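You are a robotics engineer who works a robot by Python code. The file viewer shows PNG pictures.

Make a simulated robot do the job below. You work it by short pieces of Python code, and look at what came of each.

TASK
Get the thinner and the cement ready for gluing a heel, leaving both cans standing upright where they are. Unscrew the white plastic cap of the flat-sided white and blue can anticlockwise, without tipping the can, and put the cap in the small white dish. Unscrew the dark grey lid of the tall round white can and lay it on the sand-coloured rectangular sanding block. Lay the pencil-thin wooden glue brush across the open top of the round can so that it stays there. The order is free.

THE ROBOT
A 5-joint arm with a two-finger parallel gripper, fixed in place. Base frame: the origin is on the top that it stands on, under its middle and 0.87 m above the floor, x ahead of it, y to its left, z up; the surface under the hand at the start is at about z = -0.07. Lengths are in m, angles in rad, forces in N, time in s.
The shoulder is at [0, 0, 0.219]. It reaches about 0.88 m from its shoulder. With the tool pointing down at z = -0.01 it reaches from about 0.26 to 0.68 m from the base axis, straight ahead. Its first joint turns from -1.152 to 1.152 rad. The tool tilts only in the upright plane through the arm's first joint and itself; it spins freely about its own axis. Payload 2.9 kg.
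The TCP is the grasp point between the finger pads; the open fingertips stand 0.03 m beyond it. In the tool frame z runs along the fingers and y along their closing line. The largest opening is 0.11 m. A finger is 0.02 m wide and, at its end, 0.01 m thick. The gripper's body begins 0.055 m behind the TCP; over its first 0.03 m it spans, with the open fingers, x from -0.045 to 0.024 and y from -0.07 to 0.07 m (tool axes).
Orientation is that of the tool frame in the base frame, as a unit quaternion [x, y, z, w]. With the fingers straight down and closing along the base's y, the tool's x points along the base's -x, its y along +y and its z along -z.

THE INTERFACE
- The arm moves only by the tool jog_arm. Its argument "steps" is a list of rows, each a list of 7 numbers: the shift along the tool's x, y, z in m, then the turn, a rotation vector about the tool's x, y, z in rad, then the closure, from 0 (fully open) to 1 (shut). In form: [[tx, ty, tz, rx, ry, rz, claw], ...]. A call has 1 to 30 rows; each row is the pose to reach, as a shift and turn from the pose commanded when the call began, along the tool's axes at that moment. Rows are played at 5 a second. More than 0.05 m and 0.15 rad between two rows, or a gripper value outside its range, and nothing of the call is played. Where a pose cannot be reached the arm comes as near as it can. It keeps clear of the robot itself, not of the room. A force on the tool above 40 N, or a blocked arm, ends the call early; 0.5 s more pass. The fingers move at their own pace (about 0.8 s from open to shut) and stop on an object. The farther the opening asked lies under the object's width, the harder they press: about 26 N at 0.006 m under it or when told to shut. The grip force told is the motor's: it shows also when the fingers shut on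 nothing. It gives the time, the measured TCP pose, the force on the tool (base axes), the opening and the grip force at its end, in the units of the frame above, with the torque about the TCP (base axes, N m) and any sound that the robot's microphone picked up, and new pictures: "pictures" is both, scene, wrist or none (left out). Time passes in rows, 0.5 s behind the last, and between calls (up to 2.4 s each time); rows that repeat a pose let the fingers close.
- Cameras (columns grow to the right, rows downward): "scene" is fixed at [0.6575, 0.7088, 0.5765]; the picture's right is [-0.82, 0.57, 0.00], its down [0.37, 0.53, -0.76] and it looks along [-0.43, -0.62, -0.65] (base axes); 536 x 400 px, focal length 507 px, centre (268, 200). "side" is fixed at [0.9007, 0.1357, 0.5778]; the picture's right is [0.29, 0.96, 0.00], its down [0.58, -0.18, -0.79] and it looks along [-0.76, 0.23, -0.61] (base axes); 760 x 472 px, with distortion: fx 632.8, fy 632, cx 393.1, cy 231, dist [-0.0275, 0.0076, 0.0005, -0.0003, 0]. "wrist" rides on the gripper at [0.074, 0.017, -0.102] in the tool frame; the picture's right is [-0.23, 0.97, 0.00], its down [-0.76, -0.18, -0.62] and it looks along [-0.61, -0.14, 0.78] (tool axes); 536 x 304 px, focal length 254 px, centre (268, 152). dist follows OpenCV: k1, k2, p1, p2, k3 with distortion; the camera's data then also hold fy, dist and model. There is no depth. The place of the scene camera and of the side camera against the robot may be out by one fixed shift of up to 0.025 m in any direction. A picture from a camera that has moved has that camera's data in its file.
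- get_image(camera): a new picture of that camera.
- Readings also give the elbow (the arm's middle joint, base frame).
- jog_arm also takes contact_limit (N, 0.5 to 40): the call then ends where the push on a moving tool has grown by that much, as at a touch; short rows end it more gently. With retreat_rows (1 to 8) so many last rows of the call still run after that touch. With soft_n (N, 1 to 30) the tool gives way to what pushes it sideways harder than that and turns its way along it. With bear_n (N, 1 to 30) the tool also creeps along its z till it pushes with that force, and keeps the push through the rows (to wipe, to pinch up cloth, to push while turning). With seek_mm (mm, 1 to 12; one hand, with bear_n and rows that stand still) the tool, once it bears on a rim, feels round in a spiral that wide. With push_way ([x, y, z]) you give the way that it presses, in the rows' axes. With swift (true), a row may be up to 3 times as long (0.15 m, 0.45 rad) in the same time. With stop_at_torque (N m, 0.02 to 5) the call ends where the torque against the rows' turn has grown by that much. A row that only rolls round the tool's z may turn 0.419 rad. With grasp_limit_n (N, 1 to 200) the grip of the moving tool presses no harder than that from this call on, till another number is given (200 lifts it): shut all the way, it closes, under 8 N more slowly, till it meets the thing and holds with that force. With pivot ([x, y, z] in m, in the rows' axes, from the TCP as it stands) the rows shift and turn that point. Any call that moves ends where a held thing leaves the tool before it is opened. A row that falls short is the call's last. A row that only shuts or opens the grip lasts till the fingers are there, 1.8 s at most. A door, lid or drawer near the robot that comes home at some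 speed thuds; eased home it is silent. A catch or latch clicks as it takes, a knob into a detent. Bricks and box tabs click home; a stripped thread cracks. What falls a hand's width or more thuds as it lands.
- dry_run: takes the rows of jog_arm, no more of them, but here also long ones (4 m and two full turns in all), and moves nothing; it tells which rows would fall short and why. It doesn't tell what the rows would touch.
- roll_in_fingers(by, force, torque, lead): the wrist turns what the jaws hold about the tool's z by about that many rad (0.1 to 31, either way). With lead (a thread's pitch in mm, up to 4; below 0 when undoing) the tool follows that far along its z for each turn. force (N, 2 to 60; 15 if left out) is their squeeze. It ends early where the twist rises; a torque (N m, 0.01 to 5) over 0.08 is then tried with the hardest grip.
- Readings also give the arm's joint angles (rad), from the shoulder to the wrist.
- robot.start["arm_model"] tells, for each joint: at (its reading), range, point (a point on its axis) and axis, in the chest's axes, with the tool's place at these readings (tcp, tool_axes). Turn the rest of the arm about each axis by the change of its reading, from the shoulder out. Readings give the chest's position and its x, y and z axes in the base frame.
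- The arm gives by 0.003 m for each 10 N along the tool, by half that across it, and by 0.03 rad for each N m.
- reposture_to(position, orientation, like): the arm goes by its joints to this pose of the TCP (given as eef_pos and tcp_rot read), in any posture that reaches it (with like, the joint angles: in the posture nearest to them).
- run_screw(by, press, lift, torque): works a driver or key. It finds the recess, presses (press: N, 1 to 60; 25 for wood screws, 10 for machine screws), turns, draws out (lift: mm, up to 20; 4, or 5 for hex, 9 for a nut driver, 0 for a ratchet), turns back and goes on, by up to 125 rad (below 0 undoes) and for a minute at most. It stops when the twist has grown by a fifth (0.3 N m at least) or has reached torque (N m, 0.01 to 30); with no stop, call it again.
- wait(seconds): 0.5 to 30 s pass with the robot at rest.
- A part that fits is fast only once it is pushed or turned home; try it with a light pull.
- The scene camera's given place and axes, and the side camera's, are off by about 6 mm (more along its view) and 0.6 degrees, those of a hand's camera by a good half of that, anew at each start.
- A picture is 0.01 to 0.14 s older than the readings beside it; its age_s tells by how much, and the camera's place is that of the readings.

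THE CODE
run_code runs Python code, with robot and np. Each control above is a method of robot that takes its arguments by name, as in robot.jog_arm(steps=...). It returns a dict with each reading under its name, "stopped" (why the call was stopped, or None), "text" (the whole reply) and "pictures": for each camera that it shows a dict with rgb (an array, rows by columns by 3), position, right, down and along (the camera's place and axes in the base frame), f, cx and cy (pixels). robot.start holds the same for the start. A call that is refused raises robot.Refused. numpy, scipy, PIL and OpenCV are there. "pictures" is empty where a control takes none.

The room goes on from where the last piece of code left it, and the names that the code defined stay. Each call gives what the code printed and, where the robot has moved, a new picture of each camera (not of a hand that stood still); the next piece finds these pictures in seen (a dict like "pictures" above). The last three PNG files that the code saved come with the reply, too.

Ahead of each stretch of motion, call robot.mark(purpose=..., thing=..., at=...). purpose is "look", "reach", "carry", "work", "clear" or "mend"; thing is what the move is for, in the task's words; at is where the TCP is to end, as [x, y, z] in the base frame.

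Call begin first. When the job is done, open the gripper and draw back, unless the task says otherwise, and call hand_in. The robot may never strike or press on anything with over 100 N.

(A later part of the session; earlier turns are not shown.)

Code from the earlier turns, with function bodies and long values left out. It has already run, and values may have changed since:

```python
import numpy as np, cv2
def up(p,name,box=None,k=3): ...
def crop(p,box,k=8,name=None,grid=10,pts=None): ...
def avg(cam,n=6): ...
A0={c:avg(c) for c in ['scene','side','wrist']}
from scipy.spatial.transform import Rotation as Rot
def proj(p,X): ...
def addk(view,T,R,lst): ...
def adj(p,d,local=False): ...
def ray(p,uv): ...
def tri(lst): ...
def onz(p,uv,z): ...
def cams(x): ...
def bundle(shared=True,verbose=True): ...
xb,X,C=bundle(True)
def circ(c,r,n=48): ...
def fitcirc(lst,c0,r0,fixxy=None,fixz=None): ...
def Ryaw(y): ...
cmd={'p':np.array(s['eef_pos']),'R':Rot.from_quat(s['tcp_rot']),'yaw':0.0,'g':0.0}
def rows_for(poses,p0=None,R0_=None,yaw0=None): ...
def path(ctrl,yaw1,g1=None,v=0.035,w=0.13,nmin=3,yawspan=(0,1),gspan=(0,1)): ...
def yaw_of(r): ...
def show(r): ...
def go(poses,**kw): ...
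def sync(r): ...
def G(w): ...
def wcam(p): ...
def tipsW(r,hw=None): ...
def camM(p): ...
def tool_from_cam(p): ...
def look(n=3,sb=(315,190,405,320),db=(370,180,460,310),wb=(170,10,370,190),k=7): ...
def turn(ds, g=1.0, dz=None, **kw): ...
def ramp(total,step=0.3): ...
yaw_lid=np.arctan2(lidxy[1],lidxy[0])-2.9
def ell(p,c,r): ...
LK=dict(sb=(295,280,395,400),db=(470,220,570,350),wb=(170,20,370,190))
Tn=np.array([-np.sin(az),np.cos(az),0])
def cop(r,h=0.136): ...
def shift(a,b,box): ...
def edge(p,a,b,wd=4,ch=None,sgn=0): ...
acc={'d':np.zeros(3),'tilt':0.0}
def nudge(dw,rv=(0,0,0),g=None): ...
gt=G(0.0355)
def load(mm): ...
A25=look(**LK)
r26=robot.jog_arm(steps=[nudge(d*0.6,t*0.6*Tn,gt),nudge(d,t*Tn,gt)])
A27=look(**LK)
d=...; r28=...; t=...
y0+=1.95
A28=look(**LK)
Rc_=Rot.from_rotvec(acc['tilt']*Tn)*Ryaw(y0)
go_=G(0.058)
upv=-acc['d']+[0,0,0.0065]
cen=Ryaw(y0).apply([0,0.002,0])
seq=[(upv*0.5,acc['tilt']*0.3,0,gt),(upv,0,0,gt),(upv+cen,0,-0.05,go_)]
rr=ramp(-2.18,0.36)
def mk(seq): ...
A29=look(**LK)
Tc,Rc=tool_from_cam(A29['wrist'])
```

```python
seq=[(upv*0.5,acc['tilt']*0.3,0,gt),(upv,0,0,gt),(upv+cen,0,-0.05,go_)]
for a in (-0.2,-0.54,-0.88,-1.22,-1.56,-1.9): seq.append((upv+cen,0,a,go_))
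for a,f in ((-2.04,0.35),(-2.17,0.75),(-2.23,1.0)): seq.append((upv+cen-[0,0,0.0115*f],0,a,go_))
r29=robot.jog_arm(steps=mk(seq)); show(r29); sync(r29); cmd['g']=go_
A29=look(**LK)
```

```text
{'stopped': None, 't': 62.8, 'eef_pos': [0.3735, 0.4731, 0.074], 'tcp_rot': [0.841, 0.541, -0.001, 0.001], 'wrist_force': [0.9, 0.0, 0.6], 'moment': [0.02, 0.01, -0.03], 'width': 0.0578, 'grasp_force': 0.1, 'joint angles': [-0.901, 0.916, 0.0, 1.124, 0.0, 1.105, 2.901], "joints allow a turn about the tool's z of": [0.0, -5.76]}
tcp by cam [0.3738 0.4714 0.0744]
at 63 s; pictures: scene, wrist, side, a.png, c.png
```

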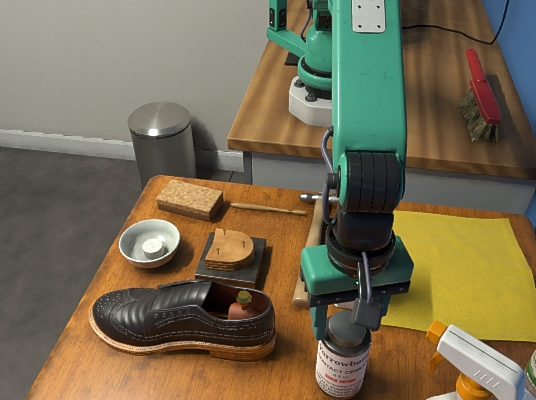

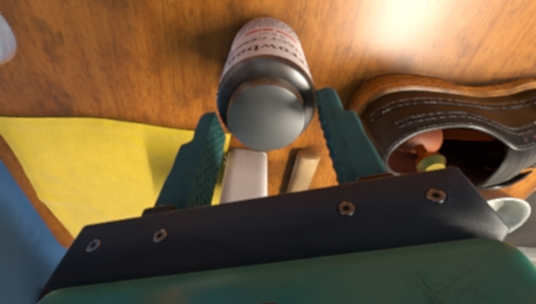

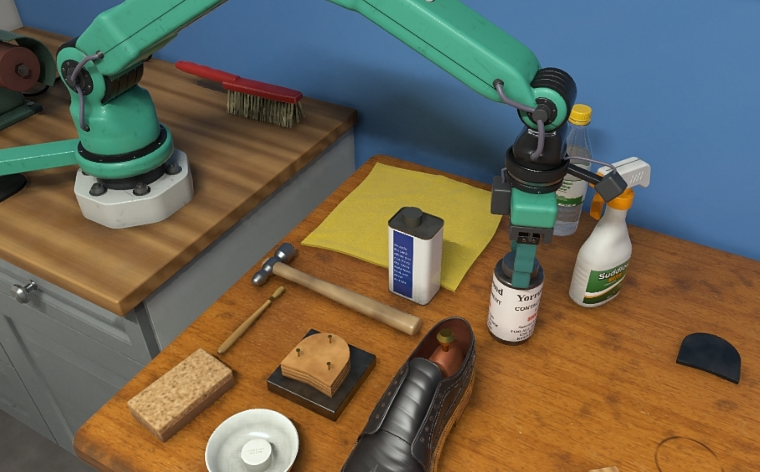

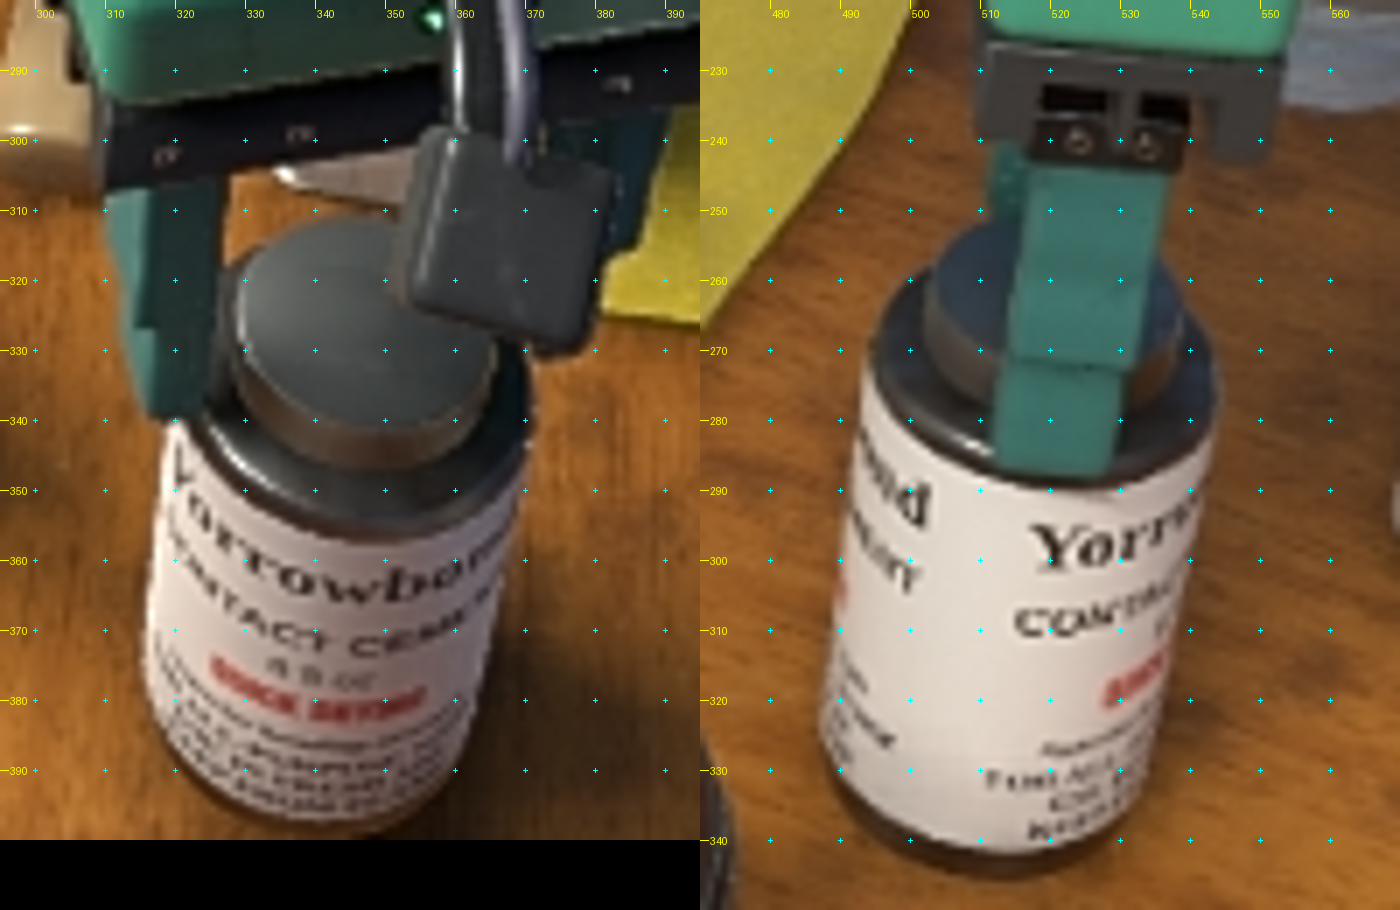

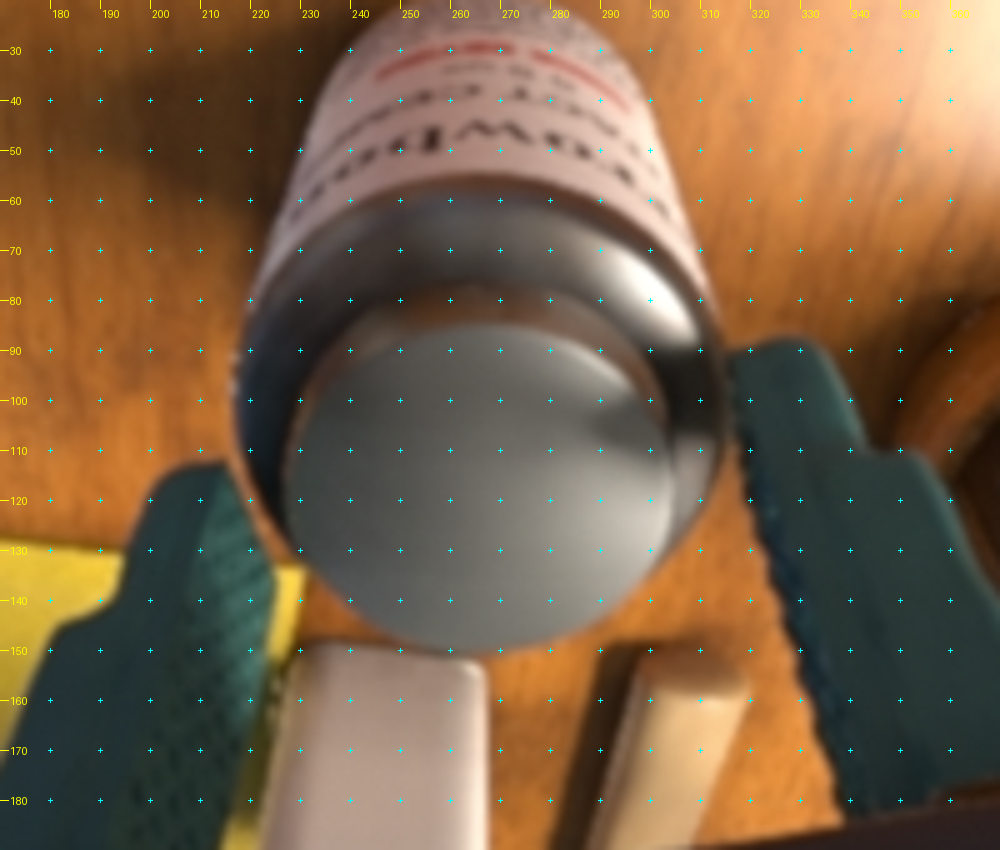

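```python
r=robot.jog_arm(steps=[[-0.0003,-0.0016,0,0,0,0,G(0.052)],[-0.0003,-0.0016,0,0,0,0,1]]); show(r); sync(r); cmd['g']=1
if r['stopped'] is None and 0.042<r['width']<0.046:
    r30=turn(ramp(5.7,0.33),bear_n=10)
A30=look(**LK)
print(shift(A25['side'],A30['side'],(497,292,535,335)))
```

```text
{'stopped': None, 't': 64.2, 'eef_pos': [0.3733, 0.4731, 0.0733], 'tcp_rot': [0.841, 0.541, -0.001, 0.001], 'wrist_force': [0.1, 0.1, -0.2], 'moment': [0.0, 0.04, -0.03], 'width': 0.0441, 'grasp_force': 26.0, 'joint angles': [-0.904, 0.916, 0.0, 1.126, 0.0, 1.105, 2.904], "joints allow a turn about the tool's z of": [0.0, -5.76]}
{'stopped': None, 't': 69.6, 'eef_pos': [0.3727, 0.4746, 0.0752], 'tcp_rot': [0.962, 0.272, 0.001, 0.0], 'wrist_force': [-2.5, -1.5, 11.7], 'moment': [-0.14, 0.05, -0.08], 'width': 0.0441, 'grasp_force': 25.1, 'joint angles': [-0.904, 0.915, 0.0, 1.122, 0.0, 1.103, -2.789], "joints allow a turn about the tool's z of": [5.76, -0.175]}
tcp by cam [0.3737 0.4757 0.0751]
(0.818, array([ 2.09, -0.27]))
at 70 s; pictures: scene, wrist, side, a.png, c.png
```

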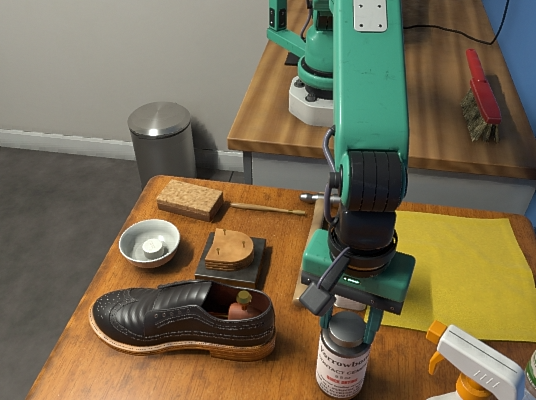

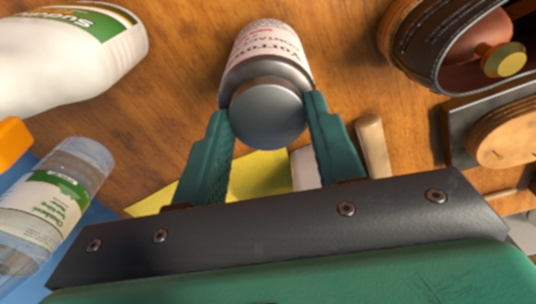

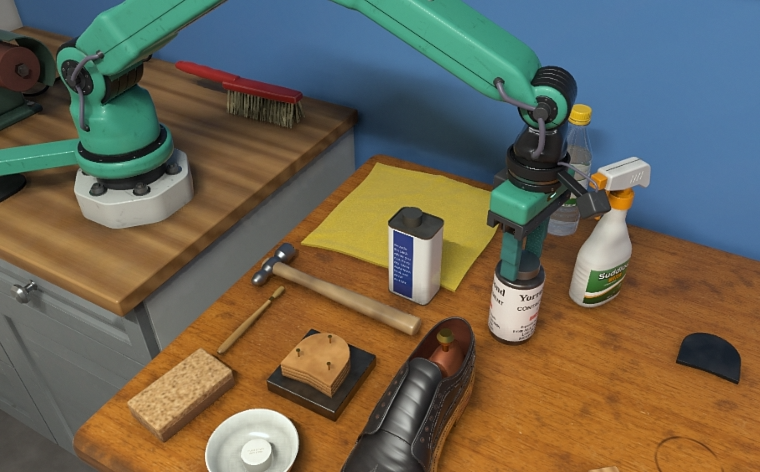

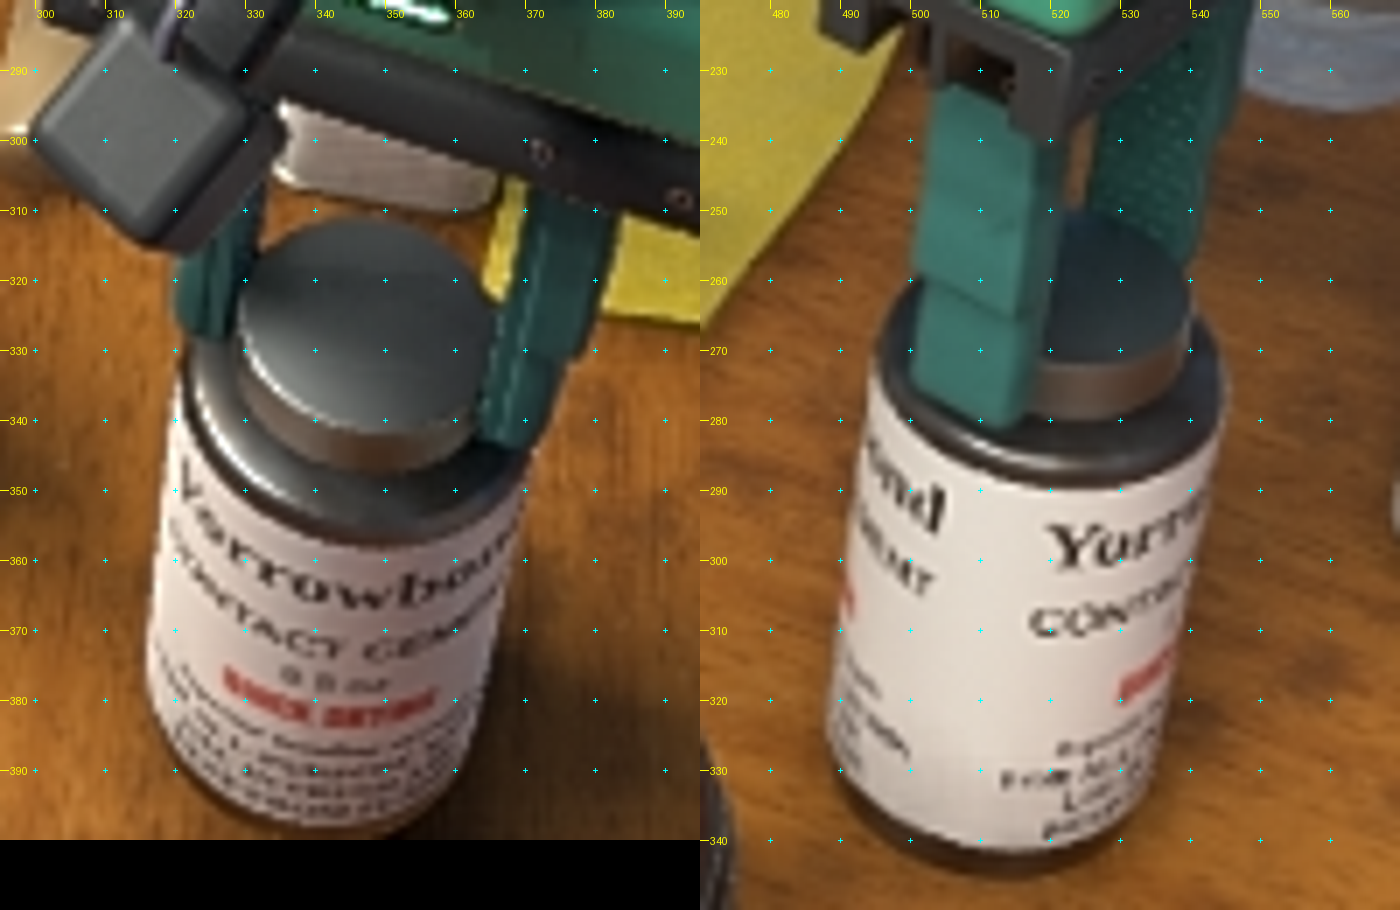

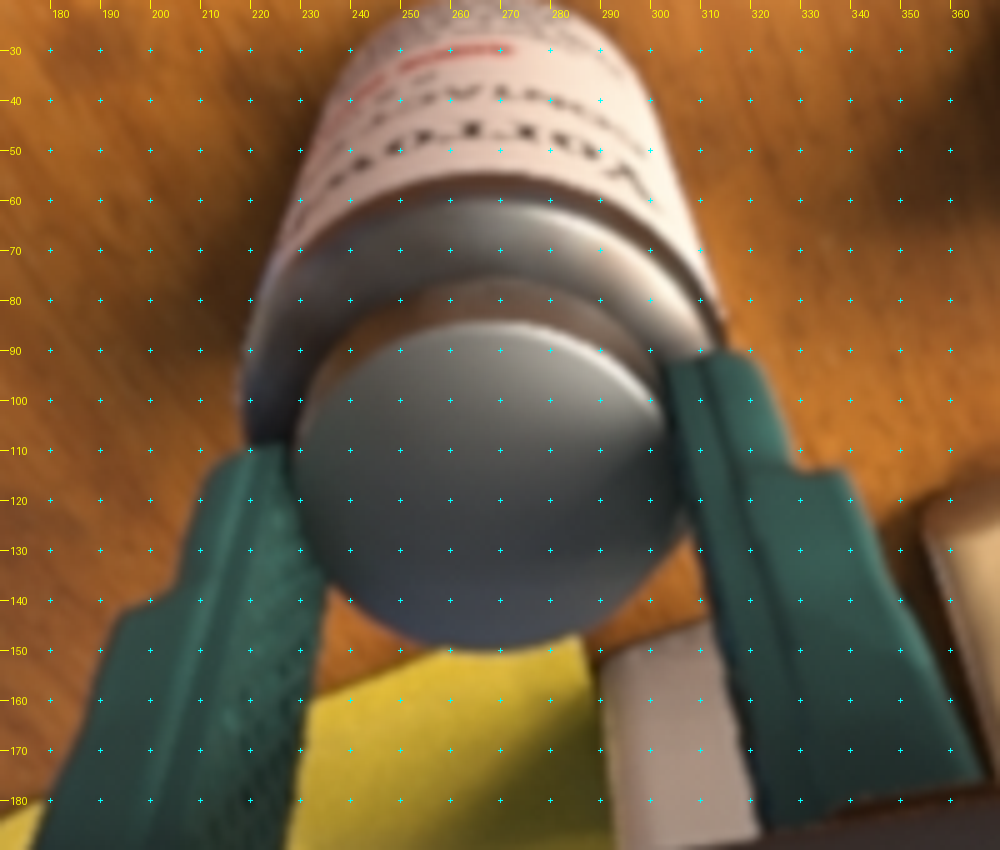

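```python
blk=np.mean([X[n] for n in('B1','B2','B3','B4')],0); print(blk)
robot.mark(purpose='carry',thing='dark grey lid, to the sanding block',at=[float(blk[0]),float(blk[1]),-0.008])
r31=turn([0,0,0],dz=[0.004,0.008,0.011])
if r31['stopped'] is None and r31['wrist_force'][2]>-1.3:
    r32=turn([0,0,0],dz=[0.005,0.014,0.026])
A32=look(**LK)
```

```text
[ 0.3679  0.0464 -0.0417]
{'stopped': None, 't': 71.3, 'eef_pos': [0.3735, 0.4744, 0.0786], 'tcp_rot': [0.962, 0.273, 0.0, 0.0], 'wrist_force': [0.9, 0.5, -0.8], 'moment': [0.01, -0.02, 0.01], 'width': 0.0441, 'grasp_force': 26.4, 'joint angles': [-0.904, 0.909, 0.0, 1.121, 0.0, 1.11, -2.791], "joints allow a turn about the tool's z of": [5.76, -0.175]}
{'stopped': None, 't': 72.3, 'eef_pos': [0.3716, 0.4758, 0.105], 'tcp_rot': [0.962, 0.273, 0.0, 0.0], 'wrist_force': [-0.1, -0.1, -0.6], 'moment': [0.01, -0.01, -0.03], 'width': 0.0441, 'grasp_force': 26.0, 'joint angles': [-0.906, 0.876, 0.0, 1.101, 0.0, 1.162, -2.789], "joints allow a turn about the tool's z of": [5.76, -0.175]}
tcp by cam [0.3728 0.4742 0.1057]
at 72 s; pictures: scene, wrist, side, a.png, c.png
```

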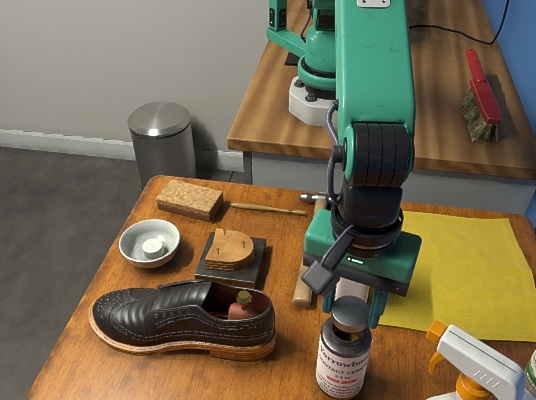

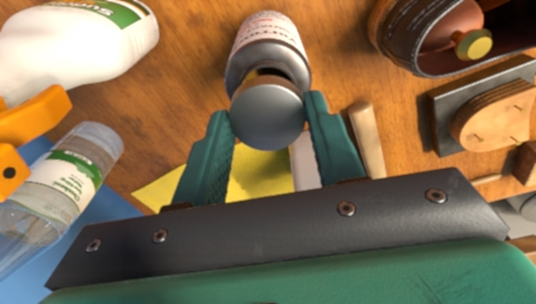

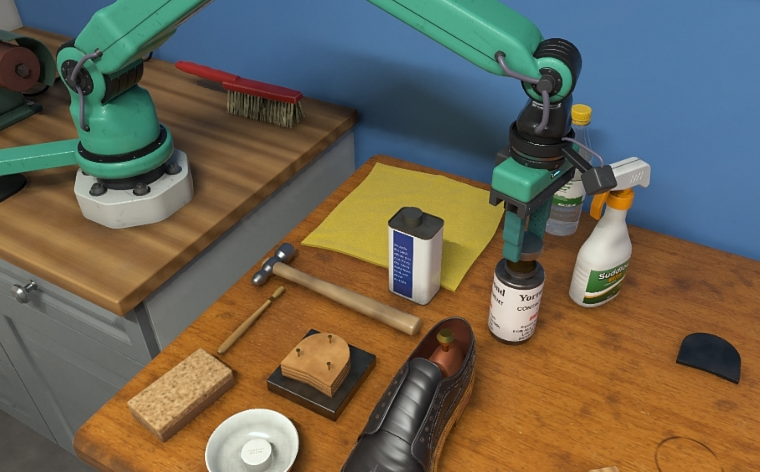

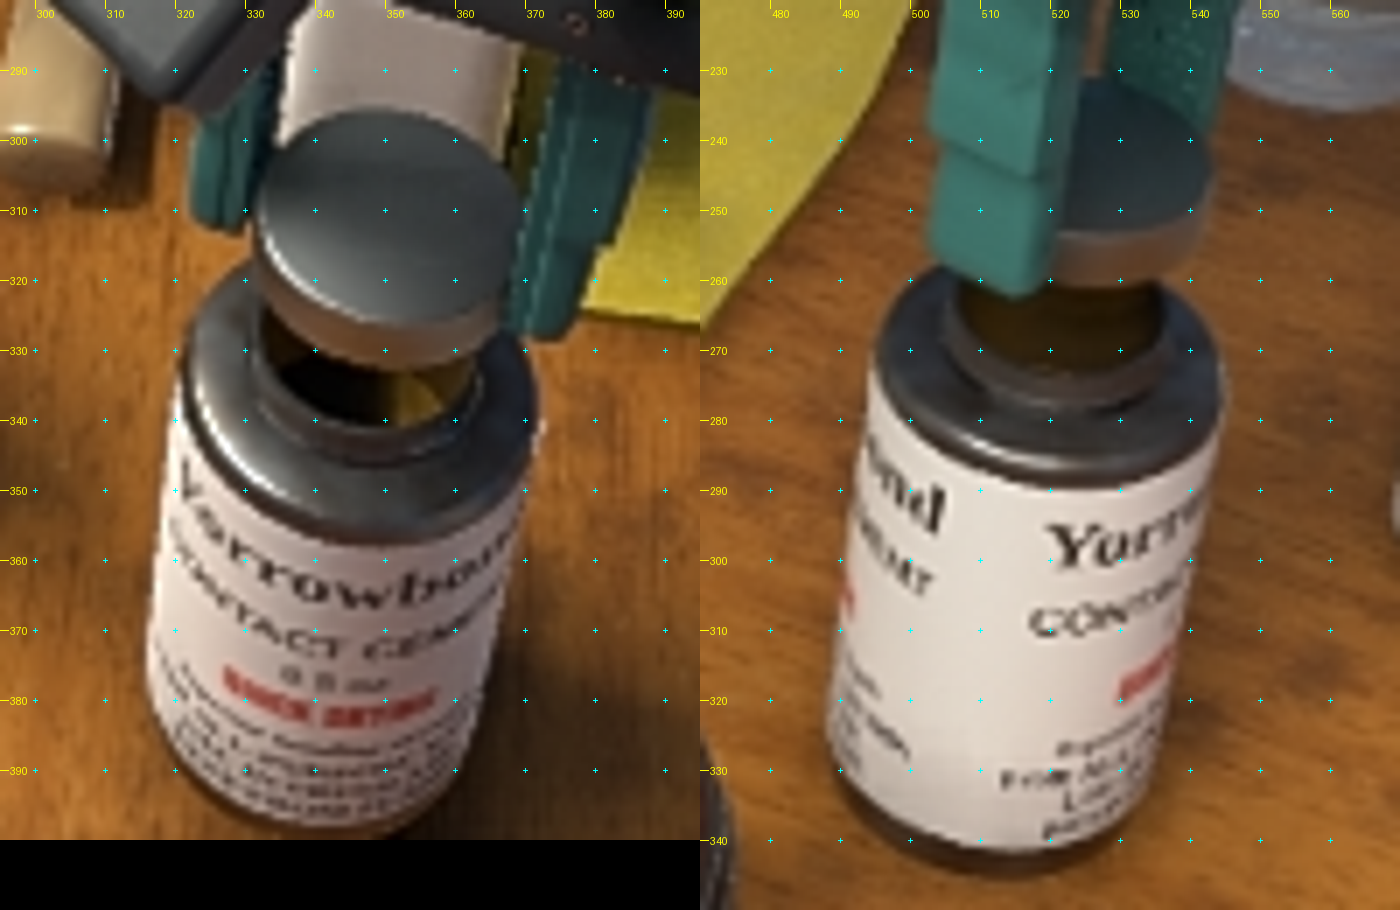

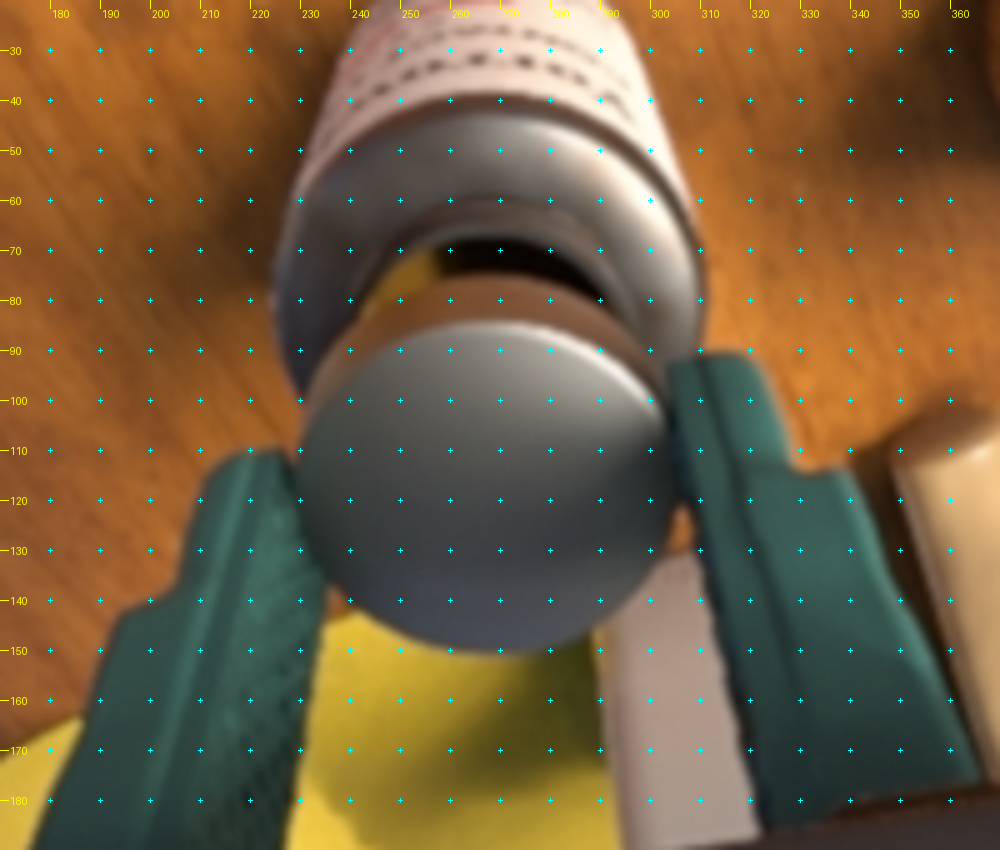

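```python
cmd['p']=np.array([0.3725,0.4748,0.1062]); p=cmd['p'].copy()
pp=path([[p[0],p[1]-0.04,0.125],[blk[0],blk[1]+0.01,0.11],[blk[0],blk[1],0.006]],2.65,v=0.042)
d=robot.dry_run(steps=rows_for(pp));print(len(pp),d['text']); print(np.array([q[0] for q in pp]))
if 'every row' in d['text']: r33=go(pp)
LB=dict(sb=(145,150,245,235),db=(115,330,245,450),wb=(130,0,410,200),k=6)
A33=look(**LB)
crop(A33['wrist'],LB['wb'],5,'c.png',pts=proj(wcam(A33['wrist']),np.r_[[X[n] for n in('B1','B2','B3','B4')],circ([*r33['eef_pos'][:2],blk[2]],0.022)]))
```

```text
15 every row is in reach
[[0.3725 0.4686 0.1087]
 [0.3724 0.4491 0.1133]
 [0.3721 0.416  0.1173]
 [0.3717 0.376  0.1192]
 [0.3713 0.3359 0.1196]
 [0.3708 0.2958 0.1191]
 [0.3703 0.2558 0.1179]
 [0.3698 0.2158 0.1156]
 [0.3693 0.1761 0.1105]
 [0.3689 0.1371 0.1011]
 [0.3685 0.1003 0.0854]
 [0.3681 0.0692 0.0605]
 [0.3679 0.0522 0.032 ]
 [0.3679 0.0472 0.0126]
 [0.3679 0.0464 0.006 ]]
{'stopped': None, 't': 75.7, 'eef_pos': [0.3702, 0.047, 0.0046], 'tcp_rot': [0.97, -0.242, -0.003, 0.002], 'wrist_force': [0.1, 0.5, 0.9], 'moment': [0.02, -0.02, 0.02], 'width': 0.0441, 'grasp_force': 25.9, 'joint angles': [-0.126, 0.527, 0.0, 2.152, 0.0, 0.468, -2.529], "joints allow a turn about the tool's z of": [5.411, -0.349]}
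tcp by cam [0.3683 0.0451 0.0049]
at 76 s; pictures: scene, wrist, side, a.png, c.png
```

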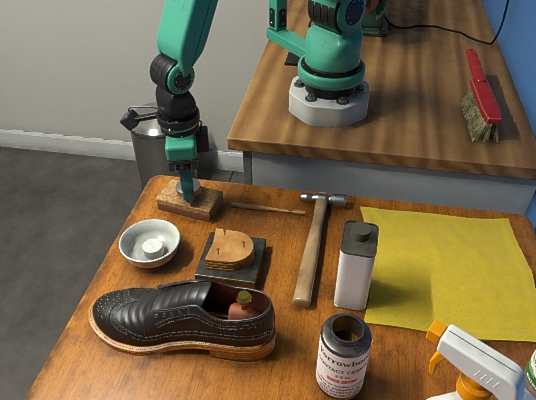

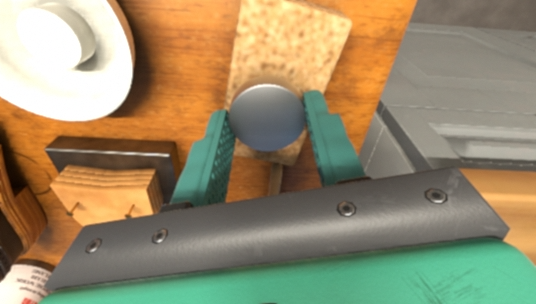

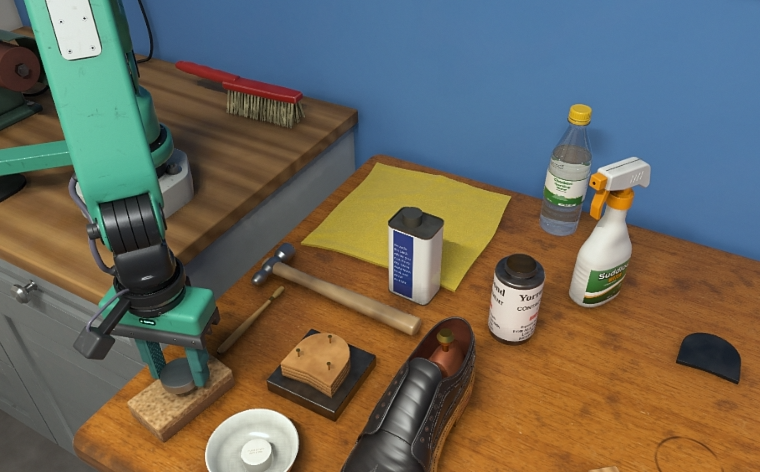

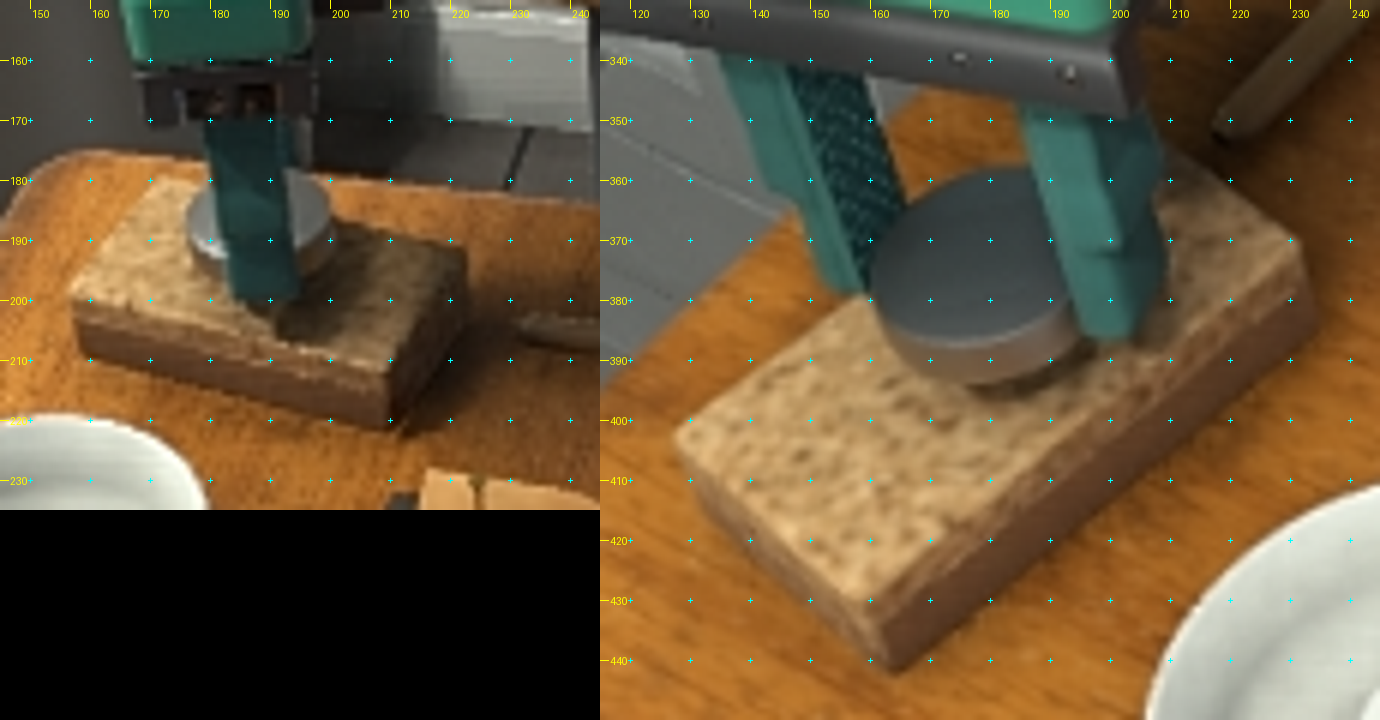

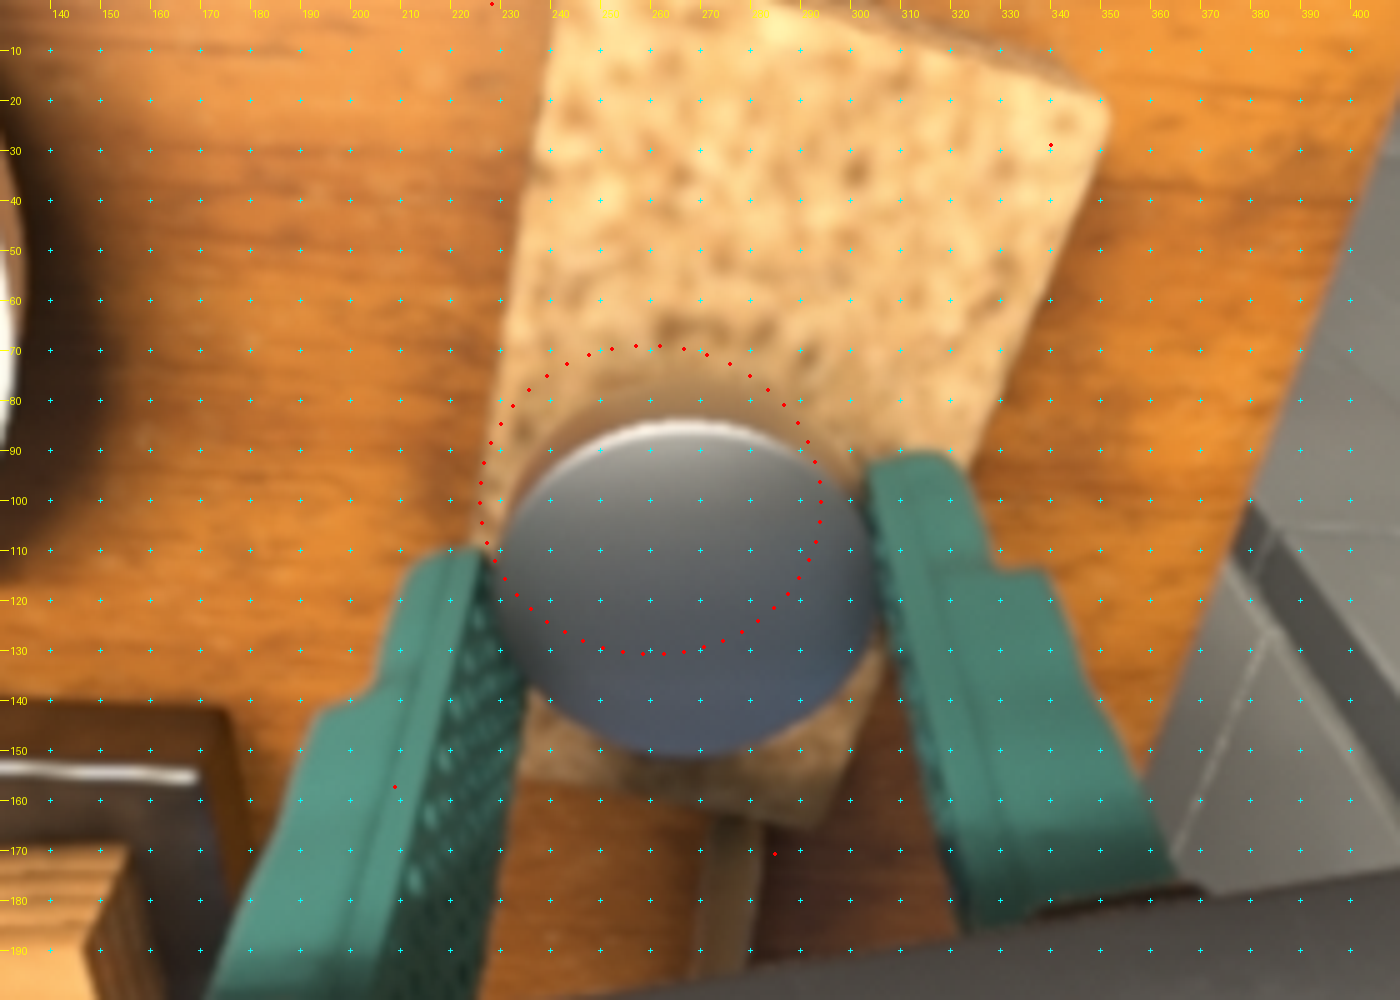

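```python
p=cmd['p'].copy(); o=cmd['R'].apply([0.003,0.005,0])
pp=[(p+o*f+[0,0,-d],cmd['yaw'],1.0) for f,d in ((0.5,0.003),(1,0.007),(1,0.011),(1,0.014),(1,0.017),(1,0.02))]
r34=go(pp,contact_limit=3)
A34=look(**LB)
crop(A0['side'],(208,278,292,362),14,'b.png')
```

```text
{'stopped': "stopped in row 6: the force on the tool changed by as much as was asked; the commanded pose now lies on the row's line, as far along as the tool got", 't': 77.3, 'eef_pos': [0.3716, 0.0392, -0.0073], 'tcp_rot': [0.97, -0.242, -0.003, 0.002], 'wrist_force': [0.1, -0.2, 1.3], 'moment': [0.03, -0.04, 0.0], 'width': 0.0441, 'grasp_force': 26.0, 'joint angles': [-0.106, 0.565, 0.0, 2.147, 0.0, 0.435, -2.548], "joints allow a turn about the tool's z of": [5.411, -0.349], 'stopped in row 6': "the force on the tool changed by as much as was asked; the commanded pose now lies on the row's line, as far along as the tool got"}
tcp by cam [ 0.3712  0.0397 -0.0079]
at 77 s; pictures: scene, wrist, side, a.png, c.png, b.png
```

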